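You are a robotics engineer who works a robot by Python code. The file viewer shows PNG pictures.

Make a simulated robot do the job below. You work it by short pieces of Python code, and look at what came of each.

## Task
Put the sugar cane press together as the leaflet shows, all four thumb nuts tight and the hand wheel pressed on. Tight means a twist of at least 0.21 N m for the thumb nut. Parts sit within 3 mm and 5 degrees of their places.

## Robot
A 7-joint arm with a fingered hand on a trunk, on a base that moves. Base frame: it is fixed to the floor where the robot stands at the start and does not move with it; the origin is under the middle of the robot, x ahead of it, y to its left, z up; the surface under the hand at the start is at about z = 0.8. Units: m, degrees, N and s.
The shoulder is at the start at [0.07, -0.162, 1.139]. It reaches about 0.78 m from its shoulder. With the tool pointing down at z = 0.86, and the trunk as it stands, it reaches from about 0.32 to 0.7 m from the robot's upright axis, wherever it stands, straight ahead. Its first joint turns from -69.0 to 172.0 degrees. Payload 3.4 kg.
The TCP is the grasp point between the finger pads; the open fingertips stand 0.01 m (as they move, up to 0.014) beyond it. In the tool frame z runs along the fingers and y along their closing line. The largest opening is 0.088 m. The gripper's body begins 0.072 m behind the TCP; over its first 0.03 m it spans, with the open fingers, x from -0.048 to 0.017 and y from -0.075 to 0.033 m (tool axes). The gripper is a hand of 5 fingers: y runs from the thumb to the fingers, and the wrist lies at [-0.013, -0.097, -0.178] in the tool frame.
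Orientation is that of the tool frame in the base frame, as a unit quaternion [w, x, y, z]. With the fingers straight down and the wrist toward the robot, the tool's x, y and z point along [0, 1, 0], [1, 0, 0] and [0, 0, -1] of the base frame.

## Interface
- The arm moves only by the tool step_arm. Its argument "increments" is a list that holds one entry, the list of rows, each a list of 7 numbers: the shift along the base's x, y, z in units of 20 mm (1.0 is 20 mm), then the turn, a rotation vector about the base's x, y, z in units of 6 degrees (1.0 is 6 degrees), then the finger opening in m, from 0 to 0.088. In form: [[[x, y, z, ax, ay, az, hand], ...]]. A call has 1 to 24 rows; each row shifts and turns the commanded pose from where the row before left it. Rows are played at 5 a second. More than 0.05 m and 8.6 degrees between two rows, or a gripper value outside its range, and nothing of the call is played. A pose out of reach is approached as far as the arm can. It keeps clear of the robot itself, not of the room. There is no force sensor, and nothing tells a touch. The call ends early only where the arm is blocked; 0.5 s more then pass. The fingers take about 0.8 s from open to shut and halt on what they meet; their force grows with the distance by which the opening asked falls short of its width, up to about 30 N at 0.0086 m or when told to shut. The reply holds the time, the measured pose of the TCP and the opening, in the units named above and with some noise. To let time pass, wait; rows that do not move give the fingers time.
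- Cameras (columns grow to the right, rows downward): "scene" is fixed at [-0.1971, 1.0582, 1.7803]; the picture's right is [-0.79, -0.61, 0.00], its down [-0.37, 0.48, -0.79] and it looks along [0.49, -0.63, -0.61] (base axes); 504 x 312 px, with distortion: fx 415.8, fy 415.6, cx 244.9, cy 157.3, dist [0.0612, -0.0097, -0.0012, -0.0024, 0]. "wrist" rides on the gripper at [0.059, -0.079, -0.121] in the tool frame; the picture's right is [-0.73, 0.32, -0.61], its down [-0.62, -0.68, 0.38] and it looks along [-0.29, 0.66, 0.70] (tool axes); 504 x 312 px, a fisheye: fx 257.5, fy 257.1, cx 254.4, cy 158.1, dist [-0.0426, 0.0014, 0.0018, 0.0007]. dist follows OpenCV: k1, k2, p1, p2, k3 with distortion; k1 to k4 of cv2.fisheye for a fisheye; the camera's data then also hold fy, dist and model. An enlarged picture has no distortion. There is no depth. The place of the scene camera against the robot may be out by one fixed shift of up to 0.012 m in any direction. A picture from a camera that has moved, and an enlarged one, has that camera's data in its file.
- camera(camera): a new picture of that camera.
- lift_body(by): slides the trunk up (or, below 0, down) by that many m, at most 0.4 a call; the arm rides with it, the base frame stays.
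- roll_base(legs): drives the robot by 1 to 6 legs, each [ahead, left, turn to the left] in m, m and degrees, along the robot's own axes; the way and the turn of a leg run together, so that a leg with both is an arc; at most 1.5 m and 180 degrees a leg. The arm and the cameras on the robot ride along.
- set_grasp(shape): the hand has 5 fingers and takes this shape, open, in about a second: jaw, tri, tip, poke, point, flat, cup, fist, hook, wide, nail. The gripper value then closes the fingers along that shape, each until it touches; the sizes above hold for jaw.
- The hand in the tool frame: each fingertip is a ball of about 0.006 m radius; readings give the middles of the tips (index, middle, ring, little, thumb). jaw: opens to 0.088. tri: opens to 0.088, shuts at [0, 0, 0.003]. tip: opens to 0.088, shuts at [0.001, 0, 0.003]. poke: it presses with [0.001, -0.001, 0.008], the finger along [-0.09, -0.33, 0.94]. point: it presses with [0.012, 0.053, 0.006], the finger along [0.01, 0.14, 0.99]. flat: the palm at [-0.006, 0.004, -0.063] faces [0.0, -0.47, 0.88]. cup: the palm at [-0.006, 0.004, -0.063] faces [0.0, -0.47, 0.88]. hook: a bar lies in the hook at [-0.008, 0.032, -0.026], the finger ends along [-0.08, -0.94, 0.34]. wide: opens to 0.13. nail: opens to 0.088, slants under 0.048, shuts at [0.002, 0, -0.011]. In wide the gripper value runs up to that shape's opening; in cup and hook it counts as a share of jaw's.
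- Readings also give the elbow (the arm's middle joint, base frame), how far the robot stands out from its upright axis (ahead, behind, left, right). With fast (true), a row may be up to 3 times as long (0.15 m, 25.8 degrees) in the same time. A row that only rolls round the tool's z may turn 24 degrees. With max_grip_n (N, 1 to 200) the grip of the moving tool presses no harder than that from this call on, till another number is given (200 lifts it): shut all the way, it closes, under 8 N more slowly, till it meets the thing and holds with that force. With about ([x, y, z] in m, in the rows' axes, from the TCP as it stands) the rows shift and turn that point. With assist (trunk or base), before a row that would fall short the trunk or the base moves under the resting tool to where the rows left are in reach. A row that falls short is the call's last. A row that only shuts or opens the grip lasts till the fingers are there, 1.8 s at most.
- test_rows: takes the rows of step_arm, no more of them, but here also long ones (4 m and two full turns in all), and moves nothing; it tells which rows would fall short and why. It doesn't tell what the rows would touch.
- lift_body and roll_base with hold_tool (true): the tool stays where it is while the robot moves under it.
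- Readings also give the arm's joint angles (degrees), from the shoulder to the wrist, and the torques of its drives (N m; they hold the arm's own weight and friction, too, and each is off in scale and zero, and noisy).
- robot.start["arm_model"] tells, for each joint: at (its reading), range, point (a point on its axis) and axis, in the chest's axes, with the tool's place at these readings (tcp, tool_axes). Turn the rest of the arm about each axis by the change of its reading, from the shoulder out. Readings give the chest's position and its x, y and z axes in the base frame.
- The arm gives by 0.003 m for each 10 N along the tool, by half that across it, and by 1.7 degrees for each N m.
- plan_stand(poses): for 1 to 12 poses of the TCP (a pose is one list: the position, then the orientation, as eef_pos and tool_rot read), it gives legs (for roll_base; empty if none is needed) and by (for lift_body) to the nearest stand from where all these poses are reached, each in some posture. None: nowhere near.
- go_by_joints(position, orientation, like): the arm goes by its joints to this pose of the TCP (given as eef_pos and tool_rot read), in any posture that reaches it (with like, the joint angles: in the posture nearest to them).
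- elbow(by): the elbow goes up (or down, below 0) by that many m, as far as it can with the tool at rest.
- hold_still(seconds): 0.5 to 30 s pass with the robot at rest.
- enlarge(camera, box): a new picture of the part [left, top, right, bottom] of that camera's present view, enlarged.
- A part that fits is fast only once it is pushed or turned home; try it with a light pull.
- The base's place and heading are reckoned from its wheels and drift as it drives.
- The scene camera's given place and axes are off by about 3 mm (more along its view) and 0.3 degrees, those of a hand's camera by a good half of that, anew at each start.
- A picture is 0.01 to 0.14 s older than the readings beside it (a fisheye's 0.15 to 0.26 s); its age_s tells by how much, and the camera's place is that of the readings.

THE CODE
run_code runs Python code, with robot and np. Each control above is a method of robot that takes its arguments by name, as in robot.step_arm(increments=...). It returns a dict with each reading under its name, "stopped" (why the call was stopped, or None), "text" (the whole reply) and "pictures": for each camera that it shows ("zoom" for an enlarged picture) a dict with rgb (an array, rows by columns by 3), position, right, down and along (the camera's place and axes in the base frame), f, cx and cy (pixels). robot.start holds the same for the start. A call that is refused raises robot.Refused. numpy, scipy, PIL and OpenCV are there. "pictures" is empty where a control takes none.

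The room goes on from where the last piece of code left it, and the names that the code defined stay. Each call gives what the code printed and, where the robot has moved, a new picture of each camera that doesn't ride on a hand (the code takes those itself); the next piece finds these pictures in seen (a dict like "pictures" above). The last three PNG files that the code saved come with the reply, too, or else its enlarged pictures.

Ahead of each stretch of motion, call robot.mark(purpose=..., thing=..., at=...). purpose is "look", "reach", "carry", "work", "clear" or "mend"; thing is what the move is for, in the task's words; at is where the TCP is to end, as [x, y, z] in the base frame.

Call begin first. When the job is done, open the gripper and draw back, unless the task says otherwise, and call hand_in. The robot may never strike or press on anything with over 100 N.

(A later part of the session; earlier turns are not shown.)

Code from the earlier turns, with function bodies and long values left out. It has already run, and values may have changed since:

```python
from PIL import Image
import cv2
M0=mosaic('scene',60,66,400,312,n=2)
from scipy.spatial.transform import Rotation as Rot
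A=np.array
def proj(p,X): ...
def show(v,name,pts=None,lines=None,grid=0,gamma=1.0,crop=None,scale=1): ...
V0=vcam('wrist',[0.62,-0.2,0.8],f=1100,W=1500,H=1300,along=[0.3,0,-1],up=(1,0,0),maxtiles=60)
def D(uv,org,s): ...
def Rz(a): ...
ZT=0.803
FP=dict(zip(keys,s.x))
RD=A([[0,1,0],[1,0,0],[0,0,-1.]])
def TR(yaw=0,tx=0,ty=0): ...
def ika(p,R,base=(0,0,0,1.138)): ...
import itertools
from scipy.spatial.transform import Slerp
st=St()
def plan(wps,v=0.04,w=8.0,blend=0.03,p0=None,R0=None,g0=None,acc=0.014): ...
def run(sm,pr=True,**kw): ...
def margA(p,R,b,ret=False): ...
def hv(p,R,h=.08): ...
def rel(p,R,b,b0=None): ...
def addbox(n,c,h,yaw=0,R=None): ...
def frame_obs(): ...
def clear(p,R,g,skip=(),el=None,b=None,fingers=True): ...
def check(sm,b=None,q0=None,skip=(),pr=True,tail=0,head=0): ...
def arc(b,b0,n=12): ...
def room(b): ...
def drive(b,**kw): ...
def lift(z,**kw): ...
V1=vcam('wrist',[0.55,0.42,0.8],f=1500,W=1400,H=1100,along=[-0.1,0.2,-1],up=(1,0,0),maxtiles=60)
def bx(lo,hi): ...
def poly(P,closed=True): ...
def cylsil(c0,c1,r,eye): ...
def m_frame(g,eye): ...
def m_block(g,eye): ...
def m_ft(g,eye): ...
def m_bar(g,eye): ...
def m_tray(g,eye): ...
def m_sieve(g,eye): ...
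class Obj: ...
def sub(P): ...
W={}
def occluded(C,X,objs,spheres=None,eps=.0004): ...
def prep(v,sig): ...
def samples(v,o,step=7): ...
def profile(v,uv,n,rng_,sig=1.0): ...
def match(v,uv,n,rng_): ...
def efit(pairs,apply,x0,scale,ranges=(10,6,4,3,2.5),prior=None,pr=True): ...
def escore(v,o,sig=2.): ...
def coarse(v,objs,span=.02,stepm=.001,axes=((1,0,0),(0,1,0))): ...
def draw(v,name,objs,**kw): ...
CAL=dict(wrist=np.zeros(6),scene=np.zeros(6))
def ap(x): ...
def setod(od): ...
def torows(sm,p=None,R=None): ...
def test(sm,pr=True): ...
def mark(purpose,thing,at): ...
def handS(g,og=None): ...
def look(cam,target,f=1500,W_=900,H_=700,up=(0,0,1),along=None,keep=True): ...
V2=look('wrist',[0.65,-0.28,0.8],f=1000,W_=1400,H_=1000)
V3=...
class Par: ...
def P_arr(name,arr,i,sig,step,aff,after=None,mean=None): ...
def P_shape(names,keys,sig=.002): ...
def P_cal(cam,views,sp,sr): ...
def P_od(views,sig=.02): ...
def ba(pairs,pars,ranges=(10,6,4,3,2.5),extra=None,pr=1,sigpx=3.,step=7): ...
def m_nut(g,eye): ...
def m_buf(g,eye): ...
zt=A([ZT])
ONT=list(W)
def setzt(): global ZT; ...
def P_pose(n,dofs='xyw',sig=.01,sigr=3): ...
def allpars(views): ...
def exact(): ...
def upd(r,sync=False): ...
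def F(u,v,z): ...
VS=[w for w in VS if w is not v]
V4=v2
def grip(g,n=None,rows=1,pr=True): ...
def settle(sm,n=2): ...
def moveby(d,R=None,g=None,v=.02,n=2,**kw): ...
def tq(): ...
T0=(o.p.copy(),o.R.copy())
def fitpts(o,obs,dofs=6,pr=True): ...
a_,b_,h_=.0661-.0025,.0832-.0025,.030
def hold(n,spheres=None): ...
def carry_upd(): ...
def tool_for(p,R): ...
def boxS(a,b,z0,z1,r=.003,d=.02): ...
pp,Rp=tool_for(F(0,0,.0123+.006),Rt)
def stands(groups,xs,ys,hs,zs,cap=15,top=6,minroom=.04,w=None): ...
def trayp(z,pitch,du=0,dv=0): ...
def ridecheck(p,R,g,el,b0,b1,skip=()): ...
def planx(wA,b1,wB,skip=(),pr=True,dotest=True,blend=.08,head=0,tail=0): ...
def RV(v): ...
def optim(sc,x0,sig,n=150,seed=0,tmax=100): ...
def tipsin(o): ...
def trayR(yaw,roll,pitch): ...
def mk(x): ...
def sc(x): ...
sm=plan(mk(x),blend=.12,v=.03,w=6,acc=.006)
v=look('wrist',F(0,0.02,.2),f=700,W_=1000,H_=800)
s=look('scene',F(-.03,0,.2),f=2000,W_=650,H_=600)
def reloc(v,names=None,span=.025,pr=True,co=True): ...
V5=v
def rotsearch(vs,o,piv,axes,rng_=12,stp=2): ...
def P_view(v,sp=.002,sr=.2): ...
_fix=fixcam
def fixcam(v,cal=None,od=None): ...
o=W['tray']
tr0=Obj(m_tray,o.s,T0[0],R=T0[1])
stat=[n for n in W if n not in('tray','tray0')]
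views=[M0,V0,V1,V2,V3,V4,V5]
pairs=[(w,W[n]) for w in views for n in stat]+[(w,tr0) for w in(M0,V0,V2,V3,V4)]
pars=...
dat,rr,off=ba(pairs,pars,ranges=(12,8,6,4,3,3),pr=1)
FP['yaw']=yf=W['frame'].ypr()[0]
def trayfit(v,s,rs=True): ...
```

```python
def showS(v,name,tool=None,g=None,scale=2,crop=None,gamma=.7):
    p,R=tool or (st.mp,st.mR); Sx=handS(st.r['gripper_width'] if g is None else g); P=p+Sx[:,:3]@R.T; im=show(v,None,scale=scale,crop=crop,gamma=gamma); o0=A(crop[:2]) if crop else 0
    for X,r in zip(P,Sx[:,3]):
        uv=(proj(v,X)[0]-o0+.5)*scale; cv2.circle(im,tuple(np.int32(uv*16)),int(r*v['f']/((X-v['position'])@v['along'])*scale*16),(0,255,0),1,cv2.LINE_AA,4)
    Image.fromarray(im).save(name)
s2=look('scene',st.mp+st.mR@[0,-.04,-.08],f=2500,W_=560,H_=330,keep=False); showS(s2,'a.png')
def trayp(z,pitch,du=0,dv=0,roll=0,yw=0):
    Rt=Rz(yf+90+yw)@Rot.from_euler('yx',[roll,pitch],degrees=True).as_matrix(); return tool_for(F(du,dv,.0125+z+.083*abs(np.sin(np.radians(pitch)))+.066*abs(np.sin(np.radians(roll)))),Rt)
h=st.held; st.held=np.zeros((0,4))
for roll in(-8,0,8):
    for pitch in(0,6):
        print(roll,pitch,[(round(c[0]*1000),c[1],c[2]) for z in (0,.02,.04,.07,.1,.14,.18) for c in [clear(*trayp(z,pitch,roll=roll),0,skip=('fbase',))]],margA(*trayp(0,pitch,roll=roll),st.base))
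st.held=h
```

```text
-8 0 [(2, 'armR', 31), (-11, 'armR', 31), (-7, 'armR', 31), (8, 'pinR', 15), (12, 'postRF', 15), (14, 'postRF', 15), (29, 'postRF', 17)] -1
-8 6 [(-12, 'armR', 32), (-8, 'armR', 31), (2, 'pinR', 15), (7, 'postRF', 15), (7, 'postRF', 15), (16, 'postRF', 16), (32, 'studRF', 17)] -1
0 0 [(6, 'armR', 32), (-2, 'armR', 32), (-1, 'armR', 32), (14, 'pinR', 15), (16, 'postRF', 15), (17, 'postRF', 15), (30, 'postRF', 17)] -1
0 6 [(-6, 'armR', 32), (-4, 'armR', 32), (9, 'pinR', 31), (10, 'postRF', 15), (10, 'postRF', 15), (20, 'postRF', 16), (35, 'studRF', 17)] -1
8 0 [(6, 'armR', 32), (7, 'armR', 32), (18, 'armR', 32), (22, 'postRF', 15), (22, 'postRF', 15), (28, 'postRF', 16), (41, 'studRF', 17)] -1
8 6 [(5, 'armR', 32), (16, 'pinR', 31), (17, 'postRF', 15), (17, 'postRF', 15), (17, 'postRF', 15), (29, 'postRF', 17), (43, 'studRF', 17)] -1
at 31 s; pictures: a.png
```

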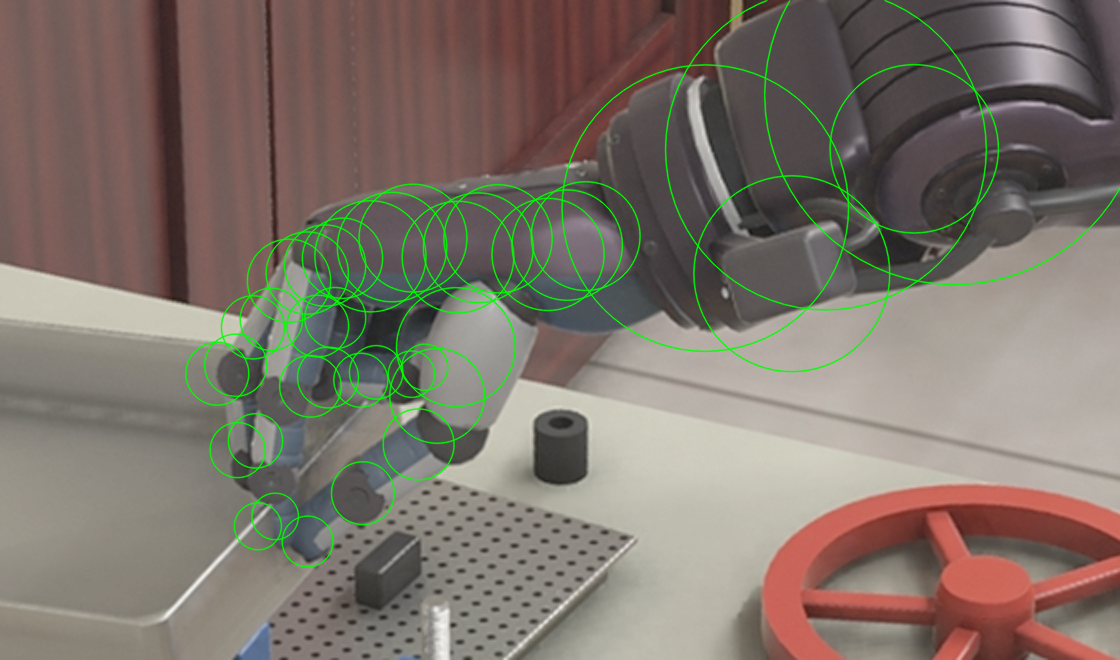

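```python
_handS=handS
def handS(g,og=None):
    Sx=_handS(g); Sx[21]=[0,-.016-g*.42,-.012,.0075]; Sx[22]=[0,-.028-g*.25,-.03,.009]; Sx[23]=[0,-.026-g*.12,-.05,.014]; Sx[24]=[0,-.022,-.068,.014]; return Sx
w1=[(*trayp(.22,7,0,0,4),0),(*trayp(.07,4,-.015,0,6),0,.025)]; w2=[(*trayp(.012,2,-.015,0,6),0),(*trayp(.008,2,0,0,6),0),(*trayp(0,2,0,0,6),0)]
sm=plan(w1,v=.03,acc=.006); sm2=plan(w2,p0=sm[-1][0],R0=sm[-1][1],v=.01)
check(sm); h=st.held; st.held=np.zeros((0,4)); check(sm+sm2,skip=('fbase',)); st.held=h
if test(sm+sm2):
    run(settle(sm)); carry_upd()
    v=look('wrist',st.mp+[.03,.02,-.03],f=600,W_=1000,H_=800); s=look('scene',F(-.03,0,.1),f=2500,W_=650,H_=600); trayfit(v,s)
    draw(v,'a.png',list(W.values()),gamma=.7); draw(s,'b.png',[W['tray']],scale=1.5)
```

```text
rows 12 margin -2.2 end q None clear [(0.007, 'postLB', 80, 11), (0.007, 'postLF', 88, 10), (0.007, 'postLF', 88, 9)]
rows 22 margin -3.2 end q None clear [(0.002, 'armR', 32, 21), (0.003, 'armR', 32, 20), (0.006, 'armR', 31, 19)]
test(22 rows): every row is in reach
t 35.1 p [0.2873 0.1011 0.9215] dp [-1.5  2.   2.4] dr [0.2 0.2 0.3] w 0.0 q [  85   94 -107  122 -164   21  -90] el [-0.06 -0.14  1.12] base [-0.241  0.306 13.539  1.133] 
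turned (np.float64(2.5), np.float64(0.0))
ba n 189 median |r| 0.46 px inl 0.88
in hand [-20.2132  65.4661  51.1946] [-153.1  -25.4   -0.7]
tray in frame [-13.5753   5.0382  97.6537] [2.  6.8 2.9] [[5.4, 81.4, 21.0], [-9.5, 79.0, 17.6], [-2.5, 87.2, 16.8]]
at 35 s; pictures: scene, a.png, b.png
```

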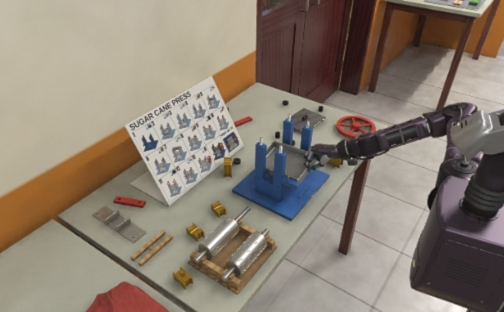

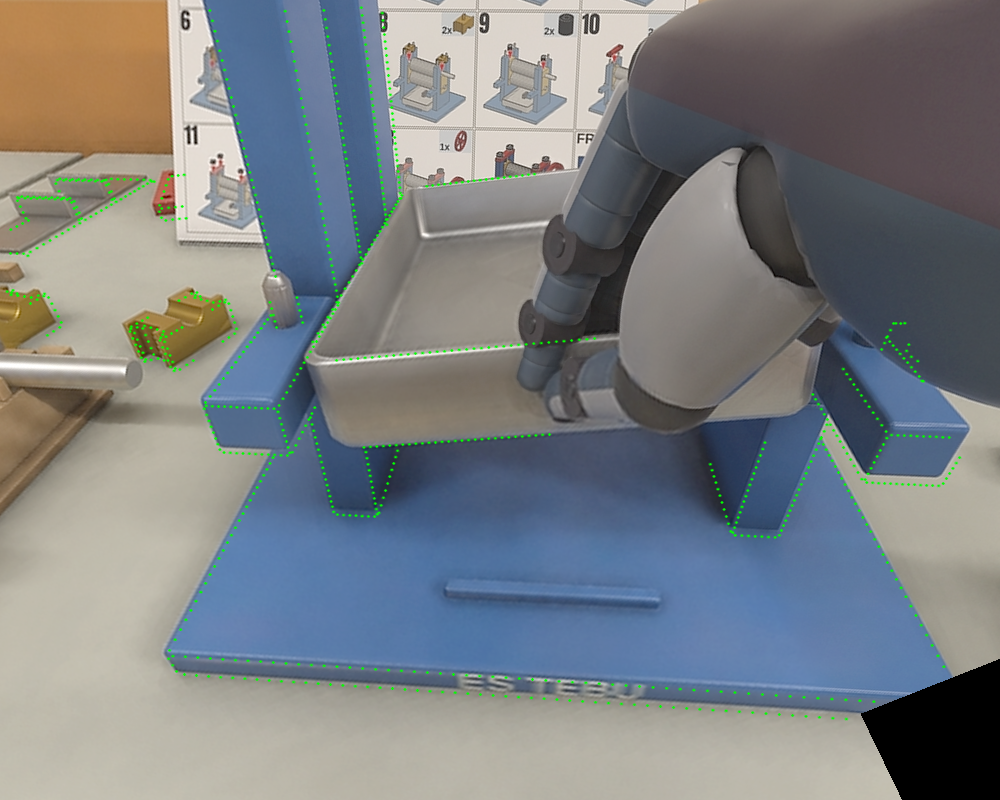

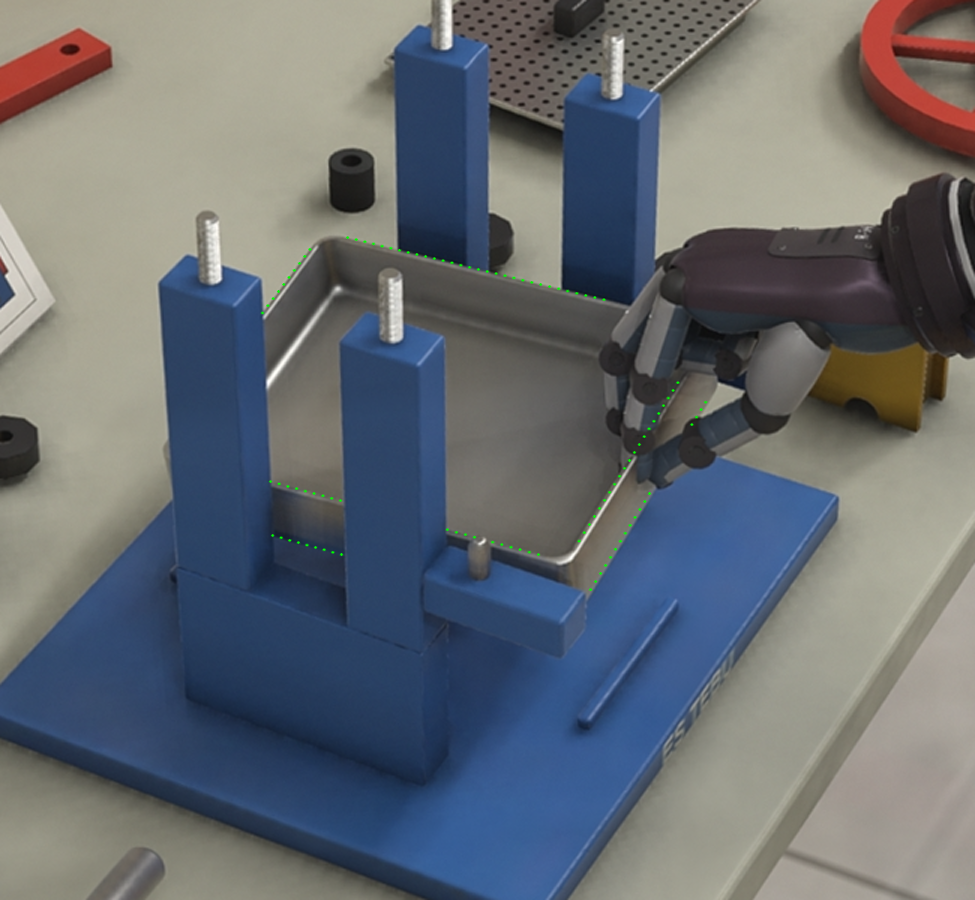

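```python
V6=v; V6['stand']=2
def globalba(extra_pairs=[],ranges=(10,6,4,3,3),nud=(.0003,.04),show_=True):
    views=GV; prs=[(w,w_o) for w in views for w_o in w['objs']]
    pars=P_cal('wrist',views,.0017,.17)+P_cal('scene',views,.006,.3)+[P_arr('ZT',zt,0,.01,1e-5,lambda v,q:True,setzt)]
    for n in ONT: pars+=P_pose(n,'xy' if 'buf' in n else 'xyw',.003,1)
    pars+=P_shape(['frame'],['bu','bv','bt','sv','pw','ui','uo','sill','top','su','au','aw','az','at','pu','sr','pr'],.001)
    for k in sorted({w['stand'] for w in views if w.get('stand')}): pars+=P_od([w for w in views if w.get('stand')==k])
    for w in views:
        if w.get('cam')=='wrist': pars+=P_view(w,*w.get('loose',nud))
    dat,rr,off=ba(prs,pars,ranges=ranges,pr=1); print('wrist',CAL['wrist']*1000,'scene',CAL['scene']*1000,'ZT',round(ZT,4),W['frame'])
    if show_:
        for k,w in enumerate(views):
            e=np.concatenate([rr[off[i]:off[i+1]] for i,d in enumerate(dat) if d[0] is w]); print(k,len(e),np.median(np.abs(e)).round(2),np.mean(np.abs(e)<1.5).round(2),(w.get('nudge',np.zeros(6))*1000).round(1))
GV=[M0,V0,V1,V2,V3,V4,V5,V6]
for w in GV: w['objs']=[W[n] for n in stat]
for w in(M0,V0,V2,V3,V4): w['objs']=w['objs']+[tr0]
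V2['loose']=V3['loose']=(.004,.5); V1['loose']=(.001,.1)
W['tray0']=tr0; ONT.append('tray0'); keep=W.pop('tray'); globalba(); W.pop('tray0'); ONT.remove('tray0'); W['tray']=keep
setod(V6['od'].copy()); fixcam(s); FP['yaw']=yf=W['frame'].ypr()[0]; frame_obs(); carry_upd(); trayfit(v,s,False)
```

```text
ba n 6235 median |r| 0.37 px inl 0.91
wrist [-1.8946  0.7742 -1.3444 -0.4256  0.8148  0.283 ] scene [ 0.0615 -2.6222 -2.4071 -2.0464 -1.1257 -2.3412] ZT 0.8013 p=[0.383  0.1028 0.8013] ypr=[2.36 0.   0.  ]
0 2049 0.33 0.94 [0. 0. 0. 0. 0. 0.]
1 1022 0.28 0.93 [ 0.1 -0.1 -0.   0.1  0.2 -0. ]
2 750 0.32 0.92 [-0.1 -0.1 -0.5  0.  -1.2  1.5]
3 276 0.38 0.97 [-1.6  0.9  0.1 -1.5  0.7  0.9]
4 211 0.29 1.0 [-2.3  3.6 -2.8  9.5  8.2 -0.8]
5 87 0.28 1.0 [-0.   0.   0.1  0.1 -0.  -0. ]
6 1048 0.5 0.9 [-0.  -0.5 -0.2  1.1 -0.5 -0.4]
7 792 0.64 0.79 [-0.   0.6  0.2 -1.3  0.5  0.2]
ba n 190 median |r| 0.33 px inl 0.93
in hand [-20.4067  65.6178  51.651 ] [-153.1  -26.2   -0.8]
tray in frame [-13.4453   3.9117  95.6805] [1.6 7.5 2.8] [[4.7, 81.8, 21.4], [-10.2, 79.2, 17.9], [-3.2, 87.5, 17.2]]
at 35 s; pictures: none, as the robot has not moved
```

```python
def cmd(p,R):
    "command that makes the measured pose land on (p,R), given the present offset"
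    return A(p)+(st.p-st.mp), (st.R@st.mR.T)@R
w2=[(*cmd(*trayp(.02,2,-.015,0,7)),0),(*cmd(*trayp(.007,2,0,0,7)),0,.008)]
sm=plan(w2,v=.018,acc=.006,blend=.01); h=st.held; st.held=np.zeros((0,4)); check(sm,skip=('fbase',)); st.held=h
if test(sm):
    run(settle(sm)); carry_upd()
    v=look('wrist',st.mp+[.03,.02,-.0],f=600,W_=1000,H_=800); s=look('scene',F(-.03,0,.06),f=2500,W_=650,H_=500); reloc(v,['frame'],co=False); trayfit(v,s)
    draw(v,'a.png',list(W.values()),gamma=.7); draw(s,'b.png',[W['tray']],scale=1.5)
```

```text
rows 8 margin -1.8 end q None clear [(0.0, 'armR', 32, 7), (0.002, 'armR', 32, 6), (0.003, 'armR', 31, 5)]
test(8 rows): would fall short: row 2, 3, 4, 5, 6, 7 (row 2: joint 3, 5 at its end (1 is at the shoulder); short by 0.005 m and 0.0 degrees; another posture of the arm reaches the last pose; with assist the robot looks for a place fro
at 35 s; pictures: scene
```

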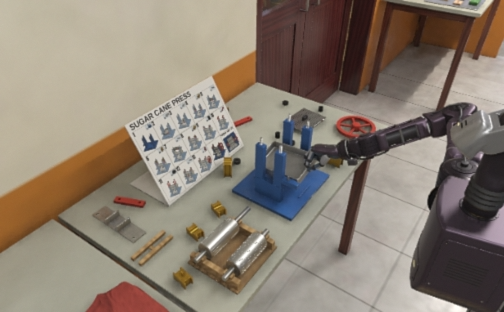

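```python
h=st.held; st.held=np.zeros((0,4))
for roll in(0,4,8,12):
    for pitch in(-4,-2,0,3):
        print(roll,pitch,[round(clear(*trayp(z,pitch,du,roll=roll),0,skip=('fbase',))[0]*1000) for z,du in ((0,0),(.006,0),(.006,-.015),(.02,-.015),(.04,-.015),(.06,-.015),(.02,-.03),(.04,-.03))],end=' | ')
    print()
st.held=h
```

```text
0 -4 [5, 0, 2, -1, 0, 12, 2, 2] | 0 -2 [4, 0, 1, -3, -1, 12, 2, 2] | 0 0 [4, -1, 0, -4, -2, 12, 2, 2] | 0 3 [-4, -5, -5, -5, 4, 14, 2, 4] | 
4 -4 [2, 1, 3, 3, 9, 19, 7, 9] | 4 -2 [2, 1, 2, 2, 8, 19, 6, 9] | 4 0 [2, 1, 1, 1, 8, 19, 6, 9] | 4 3 [-2, -2, 1, 1, 14, 21, 6, 14] | 
8 -4 [6, 6, 8, 8, 18, 23, 12, 18] | 8 -2 [6, 6, 7, 7, 17, 23, 11, 18] | 8 0 [5, 5, 6, 7, 17, 23, 11, 17] | 8 3 [3, 3, 6, 10, 20, 26, 12, 20] | 
12 -4 [12, 12, 13, 16, 24, 29, 17, 24] | 12 -2 [11, 11, 12, 15, 24, 29, 17, 24] | 12 0 [10, 10, 12, 15, 24, 29, 17, 24] | 12 3 [8, 10, 13, 20, 25, 33, 20, 26] |
at 35 s; pictures: none, as the robot has not moved
```

```python
p1,R1=cmd(*trayp(.062,0,-.008,0,9)); sm=plan([(p1,R1,0)],v=.012,acc=.006)
if test(sm):
    run(sm); lift(st.base[3]-.052); r=robot.hold_still(seconds=.5); upd(r); carry_upd()
    v=look('wrist',st.mp+[.03,.02,-.0],f=600,W_=1000,H_=800); s=look('scene',F(-.03,0,.06),f=2500,W_=650,H_=500); reloc(v,['frame'],co=False); trayfit(v,s)
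    draw(v,'a.png',list(W.values()),gamma=.7); draw(s,'b.png',[W['tray']],scale=1.5)
```

```text
test(3 rows): would fall short: row 2, 3 (row 2: joint 3, 5 at its end (1 is at the shoulder); short by 0.006 m and 1.0 degrees; another posture of the arm reaches the last pose; with assist the robot looks for a place from which the
at 35 s; pictures: scene
```

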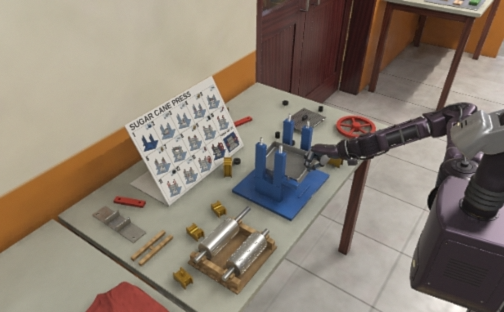

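```python
pf,Rf_=trayp(0,0,0,0,9)
for (p,R,nm) in((st.mp,st.mR,'now'),(pf,Rf_,'final')):
  for z in(1.133,1.05,1.0):
    b=(*st.base[:3],z); Q,m,E=ika(p,R,b); k=np.where((Q[:,2]<10)&(Q[:,0]>0)&(Q[:,5]>0))[0]; k=k[np.argsort(E[k,2])][::3]
    print(nm,z,[(round(E[i,2]-z,2),int(Q[i,2]),int(Q[i,4]),int(Q[i,5])) for i in k])
print(st.el,st.q)
```

```text
now 1.133 [(np.float64(-0.03), -144, -156, 21)]
now 1.05 [(np.float64(-0.06), -143, -121, 40), (np.float64(0.02), -67, -130, 26), (np.float64(0.09), -28, -160, 16)]
now 1.0 [(np.float64(-0.05), -144, -113, 50), (np.float64(0.02), -64, -114, 34), (np.float64(0.09), -27, -124, 19), (np.float64(0.18), -24, 157, 11)]
final 1.133 [(np.float64(-0.06), -40, 159, 21)]
final 1.05 []
final 1.0 [(np.float64(-0.02), -132, -141, 28)]
[-0.0549 -0.1334  1.123 ] [  84.8   93.5 -106.8  121.8 -164.5   21.   -90.5]
at 35 s; pictures: none, as the robot has not moved
```

```python
lift(1.02,hold_tool=True); carry_upd()
w2=[(*trayp(.05,0,-.012,0,9),0),(*trayp(.009,0,-.002,0,9),0,.012)]
sm=plan(w2,v=.016,acc=.006,blend=.01); h=st.held; st.held=np.zeros((0,4)); check(sm,skip=('fbase',)); st.held=h
if test(sm):
    run(settle(sm)); carry_upd()
    v=look('wrist',st.mp+[.03,.02,-.0],f=600,W_=1000,H_=800); s=look('scene',F(-.03,0,.06),f=2500,W_=650,H_=500); reloc(v,['frame'],co=False); trayfit(v,s)
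    draw(v,'a.png',list(W.values()),gamma=.7); draw(s,'b.png',[W['tray']],scale=1.5)
```

```text
t 37.4 p [0.2877 0.0986 0.9213] dp [0. 0. 0.] dr [0. 0. 0.] w 0.0 q [  97   97  -93  125 -118   36 -127] el [-0.08 -0.14  1.02] base [-0.241  0.308 13.378  1.019] 
rows 7 margin 9.9 end q [ 127   97 -137  123 -144   28 -113] clear [(0.007, 'armR', 31, 6), (0.007, 'armR', 31, 5), (0.01, 'armR', 31, 4)]
test(7 rows): every row is in reach
t 39.2 p [0.2973 0.1012 0.8531] dp [-0.3  2.5 -0.5] dr [-0.1 -0.1  0. ] w 0.0 q [  92   95 -105  124 -151   26 -103] el [-0.07 -0.14  1.01] base [-0.24   0.308 13.378  1.019] 
ba n 518 median |r| 0.68 px inl 0.80
reloc shift mm [0.7 0.2 0. ] deg 0.17
turned (np.float64(0.0), np.float64(0.0))
ba n 175 median |r| 0.45 px inl 0.87
in hand [-19.3362  65.0815  51.0876] [-152.4  -25.3   -1.3]
tray in frame [-2.3185  3.6943 32.0146] [1.  8.6 0.4] [[4.7, 80.5, 19.7], [-8.9, 77.7, 15.5], [-2.5, 86.8, 16.0]]
at 39 s; pictures: scene, a.png, b.png
```

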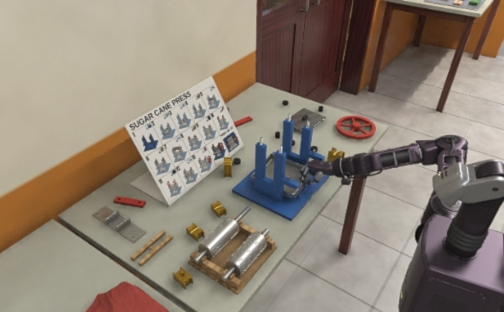

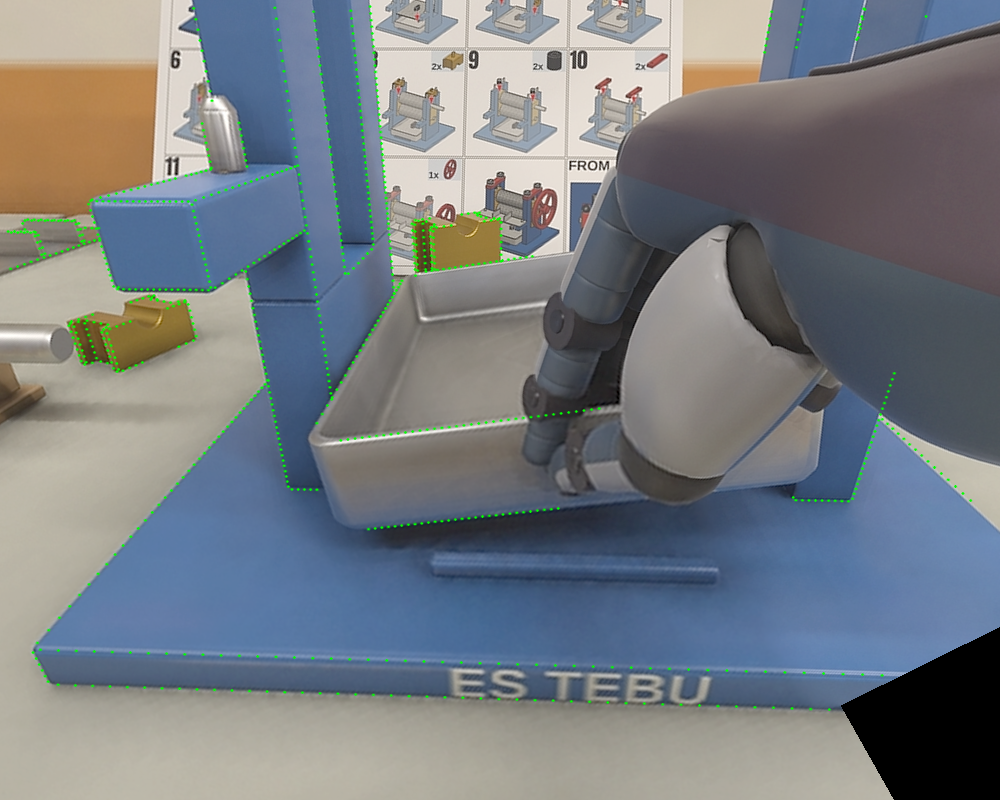

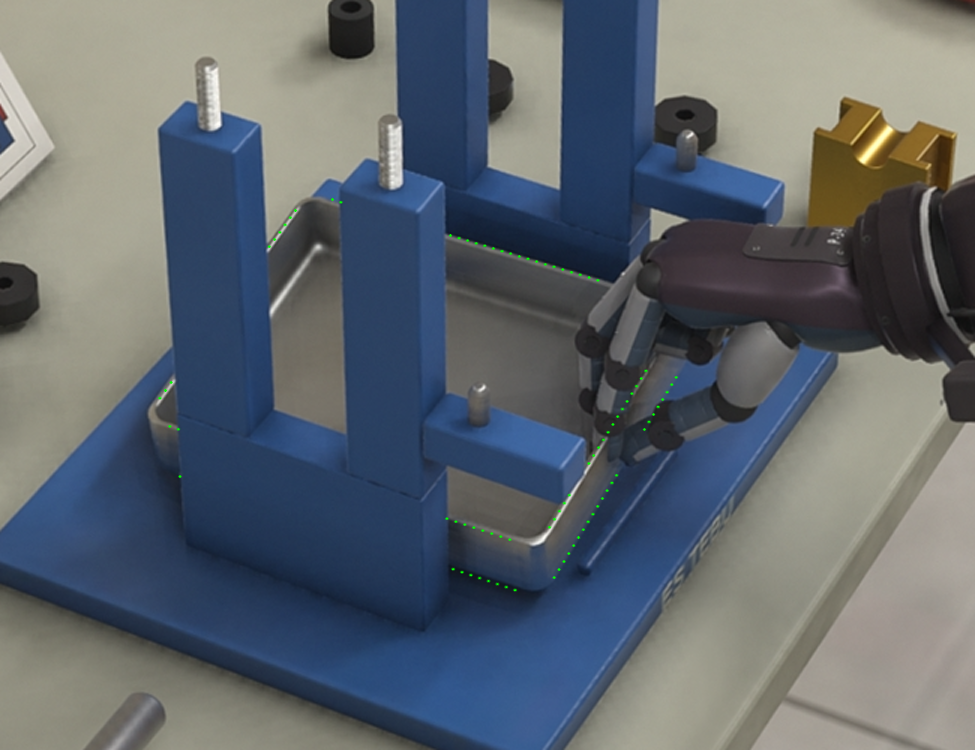

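```python
pa,Ra=cmd(*trayp(0.001,0,0,0.0,8)); pb,_=cmd(*trayp(0.001,0,0,0,0)); _,Rb=cmd(*trayp(0,0,0,0,6))
print(pa-st.p,pb-st.p)
sm=plan([(pa+[0,0,.006],Ra,0),(pa,Ra,0),(pb,Rb,0)],v=.005,acc=.004,blend=.002); h=st.held; st.held=np.zeros((0,4)); check(sm,skip=('fbase',)); st.held=h
if test(sm):
    run(settle(sm)); carry_upd()
    v=look('wrist',st.mp+[.03,.02,-.0],f=600,W_=1000,H_=800); s=look('scene',F(-.03,0,.06),f=2500,W_=650,H_=500); reloc(v,['frame'],co=False)
    o.p=F(0,0,.0135); o.R=Rz(yf+90)@Rot.from_euler('y',1,degrees=True).as_matrix(); rotsearch([v,s],o,st.mp,[o.R[:,2],o.R[:,1]],6,1.5); trayfit(v,s,False)
    draw(v,'a.png',[W['tray'],W['frame']],gamma=.7,crop=[150,200,950,700])
```

```text
[ 0.0023 -0.0024 -0.01  ] [ 0.0024 -0.0051 -0.0194]
rows 5 margin 4.5 end q [ 111   95 -127  121 -160   22  -96] clear [(0.002, 'armR', 31, 3), (0.002, 'armR', 31, 4), (0.004, 'armR', 31, 2)]
test(5 rows): every row is in reach
t 40.7 p [0.2995 0.0951 0.8336] dp [-1.2  1.2 -0.6] dr [ 0.   0.1 -0.2] w 0.0 q [  92   94 -110  122 -164   23  -90] el [-0.06 -0.14  1.01] base [-0.241  0.306 13.548  1.019] 
ba n 495 median |r| 0.76 px inl 0.74
reloc shift mm [-0.1  0.6  0. ] deg 0.16
turned (np.float64(1.5), np.float64(1.5))
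ba n 172 median |r| 0.58 px inl 0.81
in hand [-14.9909  66.2791  53.1406] [-154.2  -19.9    0.3]
tray in frame [ 0.0073  2.1715 12.8891] [ 1.1  0.4 -0.9] [[3.3, 81.2, 20.6], [-10.7, 78.8, 17.7], [-4.1, 87.7, 17.8]]
at 41 s; pictures: scene, a.png
```

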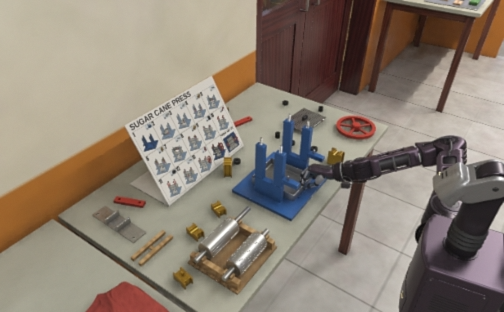

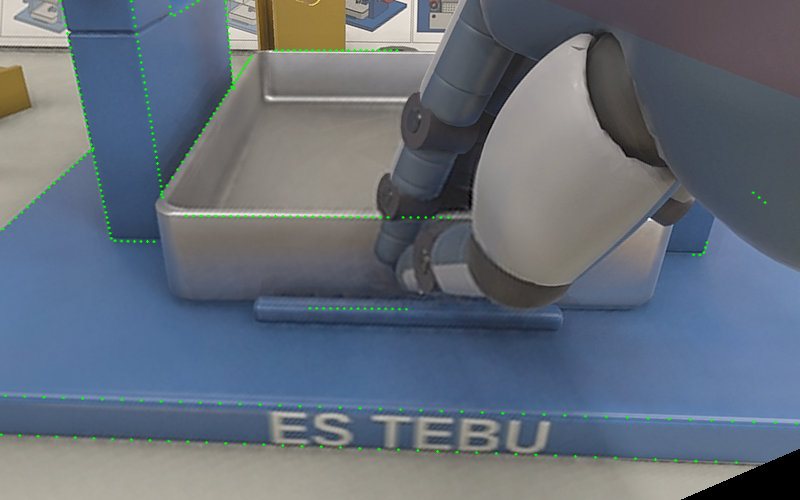

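```python
def m_tray(g,eye):
    a,b,h,r=g.a,g.b,g.h,g.r; E=[]; t=.002
    def rr_(a,b,r,z):
        P=[]
        for (sx,sy),a0 in zip(((1,1),(-1,1),(-1,-1),(1,-1)),(0,90,180,270)):
            P+=[[sx*(a-r)+r*np.cos(np.radians(a0+k)),sy*(b-r)+r*np.sin(np.radians(a0+k)),z] for k in(0,30,60,90)]
        return poly(P)
    for e in rr_(a-.0003,b-.0003,r,h-.0003):
        n=np.cross(e[1]-e[0],[0,0,1]); E.append(e if n@(eye-e[0])<0 else [e[0],e[0]])
    for e in rr_(a-t+.0003,b-t+.0003,r-t,h-.0003):
        n=np.cross(e[1]-e[0],[0,0,1]); E.append(e if n@(eye-e[0])>0 else [e[0],e[0]])
    for sx in(1,-1):
        for sy in(1,-1):
            for e in cylsil([sx*(a-r),sy*(b-r),.005],[sx*(a-r),sy*(b-r),h-.002],r,eye):
                E.append(e if e[0][0]*sx>a-r and e[0][1]*sy>b-r else [e[0],e[0]])
    B=[bx([-a+r,-b+r,0],[a-r,b-r,.002])]
    return E,B
o.fn=m_tray; o.s=dict(o.s,r=.008); tr0.fn=m_tray; tr0.s=o.s
o.p[2]=F(0,0,.0125)[2]; o.R=Rz(o.ypr()[0])
vz=look('wrist',F(-.06,0.01,.03),f=900,W_=1100,H_=650); vz['stand']=2; reloc(vz,['frame'],co=False)
W['tray0']=tr0
ba([(vz,o),(s,o)]+[(w,tr0) for w in(M0,V0,V4)],P_pose('tray','xyw',.003,3)+P_pose('tray0','xyw',.003,3)+P_shape(['tray'],['a','b','h','r'],.001),ranges=(6,4,3,3),pr=2); W.pop('tray0')
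def inframe(o,yaw0=0): Rf=W['frame'].R; print('in frame mm',((o.p-W['frame'].p)@Rf*1000).round(2),'ypr',Rot.from_matrix(Rz(-yaw0)@Rf.T@o.R).as_euler('ZYX',degrees=True).round(2))
inframe(o,90); draw(vz,'a.png',[W['tray'],W['frame']],gamma=.7); draw(s,'b.png',[W['tray']],scale=2,crop=[50,150,500,450])
```

```text
ba n 195 median |r| 0.43 px inl 0.82
reloc shift mm [ 0.1 -0.   0. ] deg 0.0
ba n 467 median |r| 0.57 px inl 0.87
tray.x 382.02±0.50, tray.y 104.35±0.39, tray.w -0.01±0.18, tray0.x 797.41±0.13, tray0.y -316.43±0.21, tray0.w 0.38±0.20, tray:a 66.76±0.42, tray:b 82.53±0.29, tray:h 30.55±0.24, tray:r 8.14±0.64
in frame mm [-0.94  1.63 12.89] ypr [ 1.11  0.41 -0.89]
at 41 s; pictures: a.png, b.png
```

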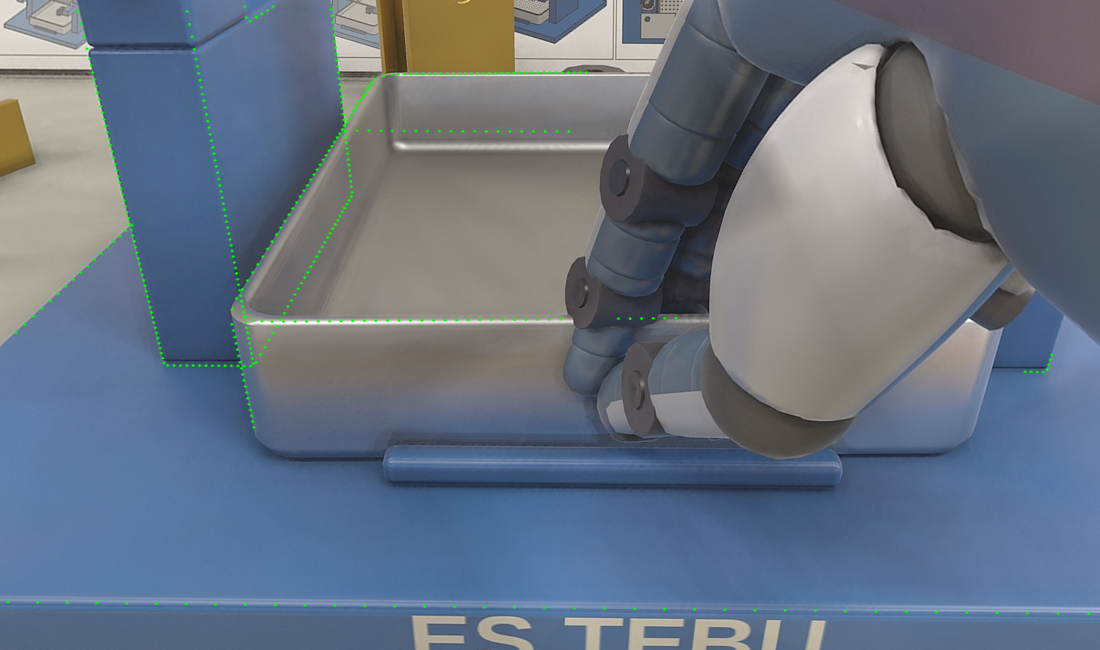

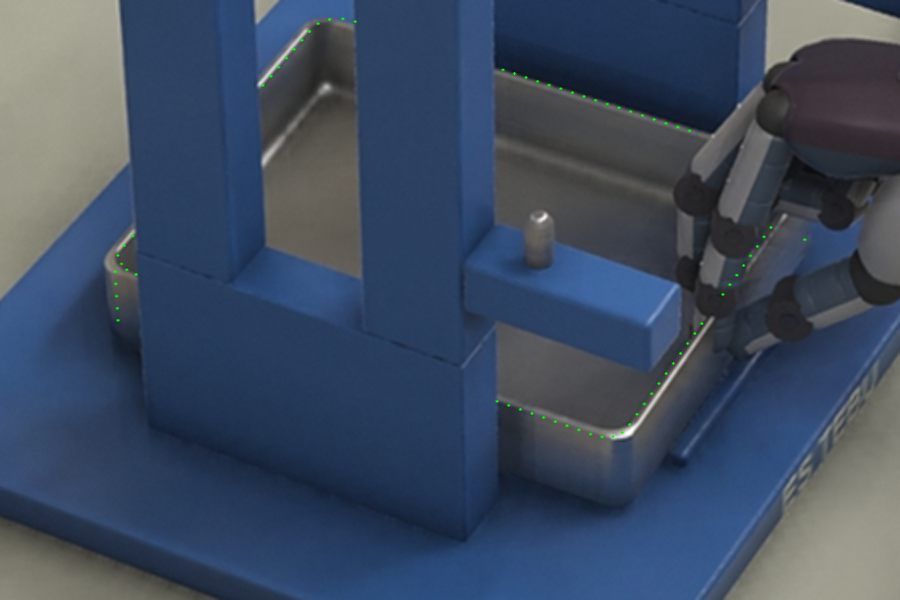

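```python
sm=plan([(None,Rz(-1.6)@st.R,0)],w=1)
if test(sm):
    run(settle(sm,1)); mark('clear','tray',st.p+[-.02,0,.12]); grip(.022,rows=2); st.hn=None; st.held=np.zeros((0,4))
    o.p=F(0,0,.0125); o.R=Rz(yf+90)
    vz=look('wrist',F(-.06,0.01,.03),f=900,W_=1100,H_=650); s=look('scene',F(-.03,0,.06),f=2500,W_=650,H_=500); reloc(vz,['frame'],co=False)
    ba([(vz,o),(s,o)],P_pose('tray','xyw',.003,3)+P_shape(['tray'],['b'],.001),ranges=(10,6,4,3,3),pr=2); inframe(o,90)
    draw(vz,'a.png',[W['tray']],gamma=.7,crop=[200,50,1050,500]); draw(s,'b.png',[W['tray']],scale=2,crop=[50,150,500,450])
```

```text
test(4 rows): every row is in reach
t 41.9 p [0.3003 0.0961 0.8318] dp [-0.4  1.7 -2.4] dr [0.1 0.2 0. ] w 0.0 q [  97   95 -114  123 -163   25  -90] el [-0.06 -0.14  1.  ] base [-0.243  0.305 13.71   1.014] 
t 43.7 p [0.3008 0.0953 0.8331] dp [ 0.1  0.9 -1.1] dr [ 0.  -0.1 -0. ] w 0.0216 q [  97   95 -114  123 -164   25  -90] el [-0.06 -0.14  1.  ] base [-0.243  0.305 13.71   1.014] 
tips [[0.0068, 0.0164, 0.0028], [-0.0073, 0.0164, 0.0042], [-0.0208, -0.0063, -0.0474], [-0.0309, -0.007, -0.0522], [0.0002, -0.0183, 0.0022]]
ba n 191 median |r| 0.62 px inl 0.75
reloc shift mm [-0.3  0.3 -0. ] deg -0.15
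ba n 181 median |r| 0.86 px inl 0.73
tray.x 382.30±0.33, tray.y 103.65±0.24, tray.w 1.15±0.23, tray:b 84.53±0.33
in frame mm [-0.69  0.91 12.5 ] ypr [1.15 0.   0.  ]
at 44 s; pictures: scene, a.png, b.png
```

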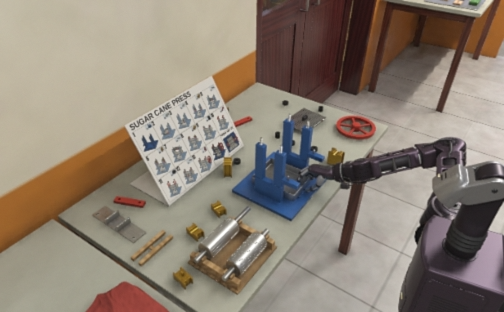

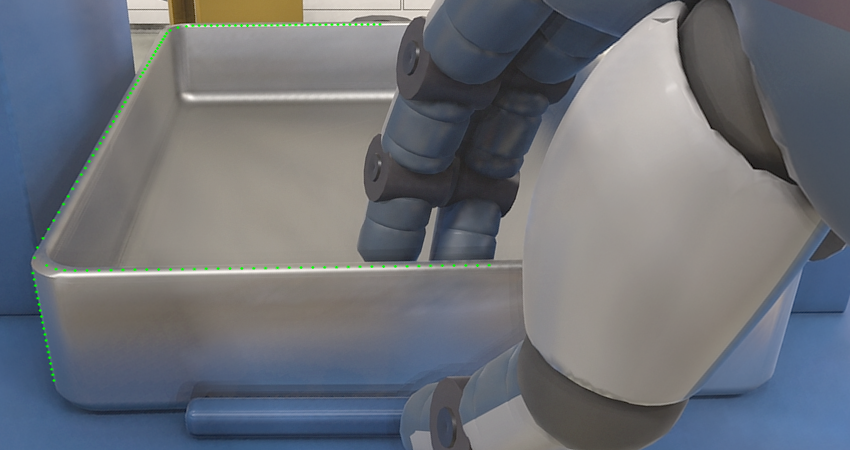

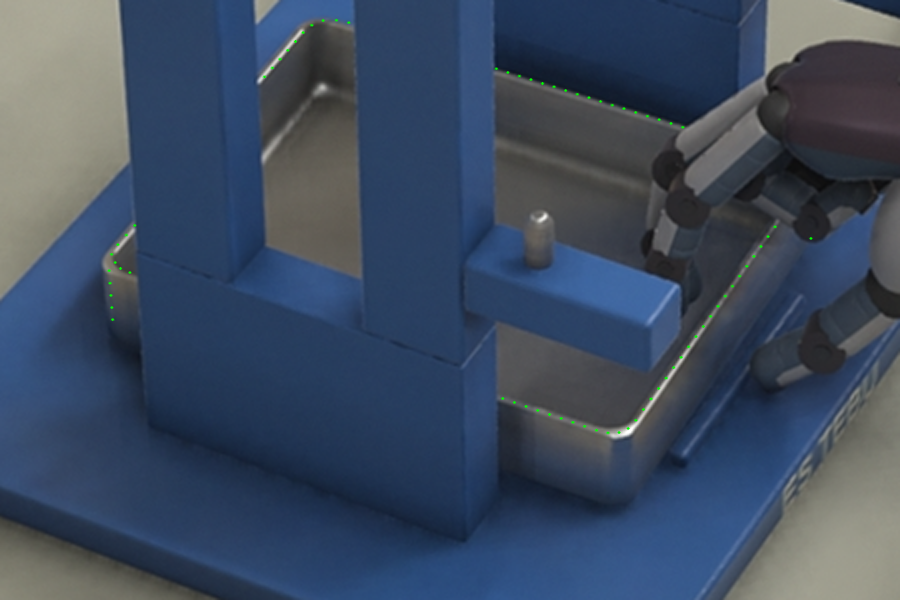

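```python
addbox('tray',F(0,0,.0275),[.084,.066,.015],yf)
sv_=W['sieve']; print(sv_,sv_.s); ys=sv_.ypr()[0]
def obs_from(n,h,z0=0): o=W[n]; addbox(n,o.p+o.R@[0,0,z0+h[2]],h,R=o.R)
obs_from('sieve',[.06,.078,.007]); addbox('knob',sv_.p+[0,0,.022],[.005,.015,.008],ys); addbox('table',[.56,.1,ZT-.02],[.35,.57,.02],2.1); addbox('buf2',W['buf2'].p+[0,0,.01],[.01,.01,.01])
for ty in(0,5,10,15):
    print(ty,[(round(c[0]*1000),c[1],c[2]) for z in(.036,.06,.1,.15,.2) for c in[clear(F(0,0,z),TR(yf,0,ty),.04,skip=('tray','fbase'))]])
ps=sv_.p+[0,0,.025]
for nm,pk in(('+',hv(ps,TR(ys+90,0,8))),('-',hv(ps,TR(ys-90,0,8)))):
    print(nm); G=[[pk],[[(F(0,0,z),TR(yf,0,8)) for z in(.04,.16,.28)]]]
    out=stands(G,np.arange(-.2,.11,.05),np.arange(-.25,.3,.05),(-15,0,15,30,45),(1.14,1.22,1.3),top=4)
```

```text
p=[ 0.532  -0.2929  0.8013] ypr=[-3.83  0.    0.  ] {'a': np.float64(0.060110055759363346), 'b': np.float64(0.07849479938656137), 'h': np.float64(0.014645416528473579), 'ka': np.float64(0.0053484732283120544), 'kb': np.float64(0.014810104772264946), 'kh': np.float64(0.03149004469845099)}
0 [(18, 'postLF', 37), (18, 'postLF', 37), (26, 'postLF', 37), (27, 'postRB', 15), (34, 'postRB', 17)]
5 [(15, 'postRF', 35), (15, 'postRF', 35), (17, 'postRF', 34), (22, 'postRB', 15), (31, 'postRB', 17)]
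10 [(3, 'postRF', 35), (3, 'postRF', 35), (6, 'postRF', 34), (17, 'postRB', 15), (26, 'studRB', 15)]
15 [(-6, 'postRF', 35), (-6, 'postRF', 35), (-4, 'postRF', 34), (10, 'studRF', 33), (21, 'studRB', 15)]
+
(22.9, (-0.0, -0.1, 15.0, 1.14), [15, 13])
(22.5, (-0.05, -0.2, 30.0, 1.14), [18, 15])
(22.0, (-0.1, -0.25, 30.0, 1.14), [16, 14])
(21.7, (-0.05, -0.2, 30.0, 1.22), [26, 15])
-
(17.9, (-0.05, 0.1, -15.0, 1.14), [8, 21])
(17.7, (-0.1, 0.05, 0.0, 1.14), [7, 21])
(17.0, (-0.1, 0.15, 15.0, 1.14), [9, 11])
(17.0, (-0.15, -0.05, 30.0, 1.22), [8, 15])
at 44 s; pictures: none, as the robot has not moved
```

```python
def ridecheck(p,R,g,el,b0,b1,skip=()):
    out=[]; z=max(b0[3],b1[3]); bs=arc((*b1[:3],z),(*b0[:3],z),12)+[b1]
    for b in bs:
        pp_,RR=rel(p,R,b0,b); e,_=rel(el,R,b0,b); out.append(clear(pp_,RR,g,skip,e,b)+(round(room(b),3),))
    return min(out),min(o[3] for o in out)
def goto(b1):
    if b1[3]>st.base[3]+.02: lift(b1[3])
    if np.hypot(b1[0]-st.base[0],b1[1]-st.base[1])>.01 or abs(b1[2]-st.base[2])>1: drive(b1); st.stand+=1
    if b1[3]<st.base[3]-.02: lift(b1[3])
def rmid(Ra,Rb,t,rv): return RV(rv)@Slerp([0,1],Rot.from_matrix([Ra,Rb]))(np.clip(t,0,1)).as_matrix()
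def transit(pre,b1,tgt,post=[],g=None,skip=(),want=.04,head=2,tail=0,n=200,tmax=45,x0=None,seed=0,keepR=0.,up=.05):
    """pre: fixed way out; then a free via, the drive to b1, a free via, tgt (p,R); post is only checked"""
    b0=st.base; g=st.g if g is None else g; pa,Ra=st.p,st.R
    for w in pre: pa=pa if w[0] is None else A(w[0]); Ra=Ra if w[1] is None else w[1]
    pt,Rt=rel(*tgt,b1,b0)
    def mk(x):
        pA=pa+(pt-pa)*x[0]+x[1:4]; RA=rmid(Ra,Rt,x[4],x[5:8]); p1,R1=rel(pA,RA,b0,b1)
        pB=(p1+tgt[0])/2+x[8:11]; RB=rmid(R1,tgt[1],x[11],x[12:15])
        return pre+[(pA,RA,g)],b1,[(pB,RB,g),(tgt[0],tgt[1],g)]+post
    npost=len(plan(post,p0=tgt[0],R0=tgt[1])) if post else 0
    def sc(x):
        w=mk(x); m,c,al=planx(*w,skip,pr=False,dotest=False,head=head,tail=tail+npost)
        if c==-1: return m*5-60
        pA=w[0][-1][0]; p1,_=rel(pA,RD,b0,b1); L=np.linalg.norm(pA-pa)+np.linalg.norm(p1-pA)+np.linalg.norm(w[2][0][0]-p1)+np.linalg.norm(w[2][0][0]-tgt[0])
        return min(m,12)+min(c-want,0)*400-len(al)*.15-L*15-(np.linalg.norm(x[5:8])+np.linalg.norm(x[12:15]))*(.05+keepR)
    sig=A([.2,.04,.04,.04,.2,8,8,8,.04,.04,.04,.15,8,8,8])
    if x0 is None:
        c0=[A([a,0,0,u,a,0,0,0,0,0,u2,.5,0,0,0]) for a in(.1,.5,.9) for u in(up,up+.1) for u2 in(0,.08)]; x0=max(c0,key=sc)
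    x,s_=optim(sc,x0,sig,n,seed,tmax); w=mk(x); print('score %.1f'%s_,'A',w[0][-1][0].round(2),'B',w[2][0][0].round(2)); planx(*w,skip,head=head,tail=tail+npost); st.x=x
    return w[0],b1,w[2][:2]
def do_transit(w,v=.045,blend=.08,look_=None,**kw):
    run(plan(w[0],blend=blend,v=v,**kw),pr=False); goto(w[1]); sm=plan(w[2],blend=blend,v=v,**kw); check(sm)
    if not test(sm): raise RuntimeError('not in reach after the drive')
    run(settle(sm))
Rs_=TR(ys+90,0,2)
pre=[(st.p+[-.002,.012,.035],st.R@RV([0,-8,0]),.03,.015),(st.p+[-.03,.015,.12],st.R@RV([5,-15,0]),.04)]
check(plan(pre,blend=.02),skip=('tray','fbase'))
for b1 in[(0,-.1,15,1.16),(-.05,-.17,28,1.2)]:
    print(b1); w=transit(pre,b1,(ps+[0,0,.06],Rs_),[(ps,Rs_,.045)],g=.045,head=7,tail=2,skip=('tray',))
```

```text
rows 8 margin -1.7 end q None clear [(0.006, 'armR', 31, 0), (0.012, 'armR', 31, 1), (0.02, 'armR', 31, 2)]
(0, -0.1, 15, 1.16)
score -75.5 A [0.29 0.11 0.98] B [ 0.5  -0.29  1.01]
no track -3.1
(-0.05, -0.17, 28, 1.2)
score -74.5 A [0.27 0.1  0.98] B [ 0.52 -0.27  1.03]
no track -2.9000000000000004
at 44 s; pictures: none, as the robot has not moved
```

```python
sm=plan(pre,blend=.02); print([ (round(c[0]*1000),c[1]) for p,R,g in sm for c in[clear(p,R,g,skip=('tray','fbase'))]]); print(sm[-1][1][:,2])
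if test(sm):
    run(settle(sm,1)); 
    vz=look('wrist',F(0,0.0,.03),f=700,W_=800,H_=650); s=look('scene',F(-.0,0,.06),f=2500,W_=650,H_=500); reloc(vz,['frame'],co=False)
    ba([(vz,o),(s,o)],P_pose('tray','xyw',.003,3)+P_shape(['tray'],['a','b','h'],.001),ranges=(6,4,3,3),pr=2); inframe(o,90)
    draw(vz,'a.png',[W['tray']],gamma=.7)
```

```text
[(6, 'armR'), (12, 'armR'), (20, 'armR'), (30, 'armR'), (37, 'armR'), (54, 'pinR'), (57, 'postLF'), (57, 'postLF')]
[ 0.369   0.0894 -0.9251]
test(8 rows): every row is in reach
t 45.8 p [0.2681 0.1096 0.951 ] dp [-2.4 -0.1 -3.2] dr [ 0.1 -0.2 -0.4] w 0.0389 q [ 108   90  -91  135 -127   66 -117] el [-0.04 -0.13  1.02] base [-0.242  0.307 13.561  1.014] 
ba n 586 median |r| 0.38 px inl 0.91
reloc shift mm [ 1.3 -0.3  0. ] deg 0.09
ba n 216 median |r| 0.39 px inl 0.86
tray.x 381.91±0.52, tray.y 104.91±0.32, tray.w 0.99±0.21, tray:a 67.51±0.28, tray:b 83.74±0.26, tray:h 30.07±0.46
in frame mm [-1.03  2.19 12.5 ] ypr [2.15 0.   0.  ]
at 46 s; pictures: scene, a.png
```

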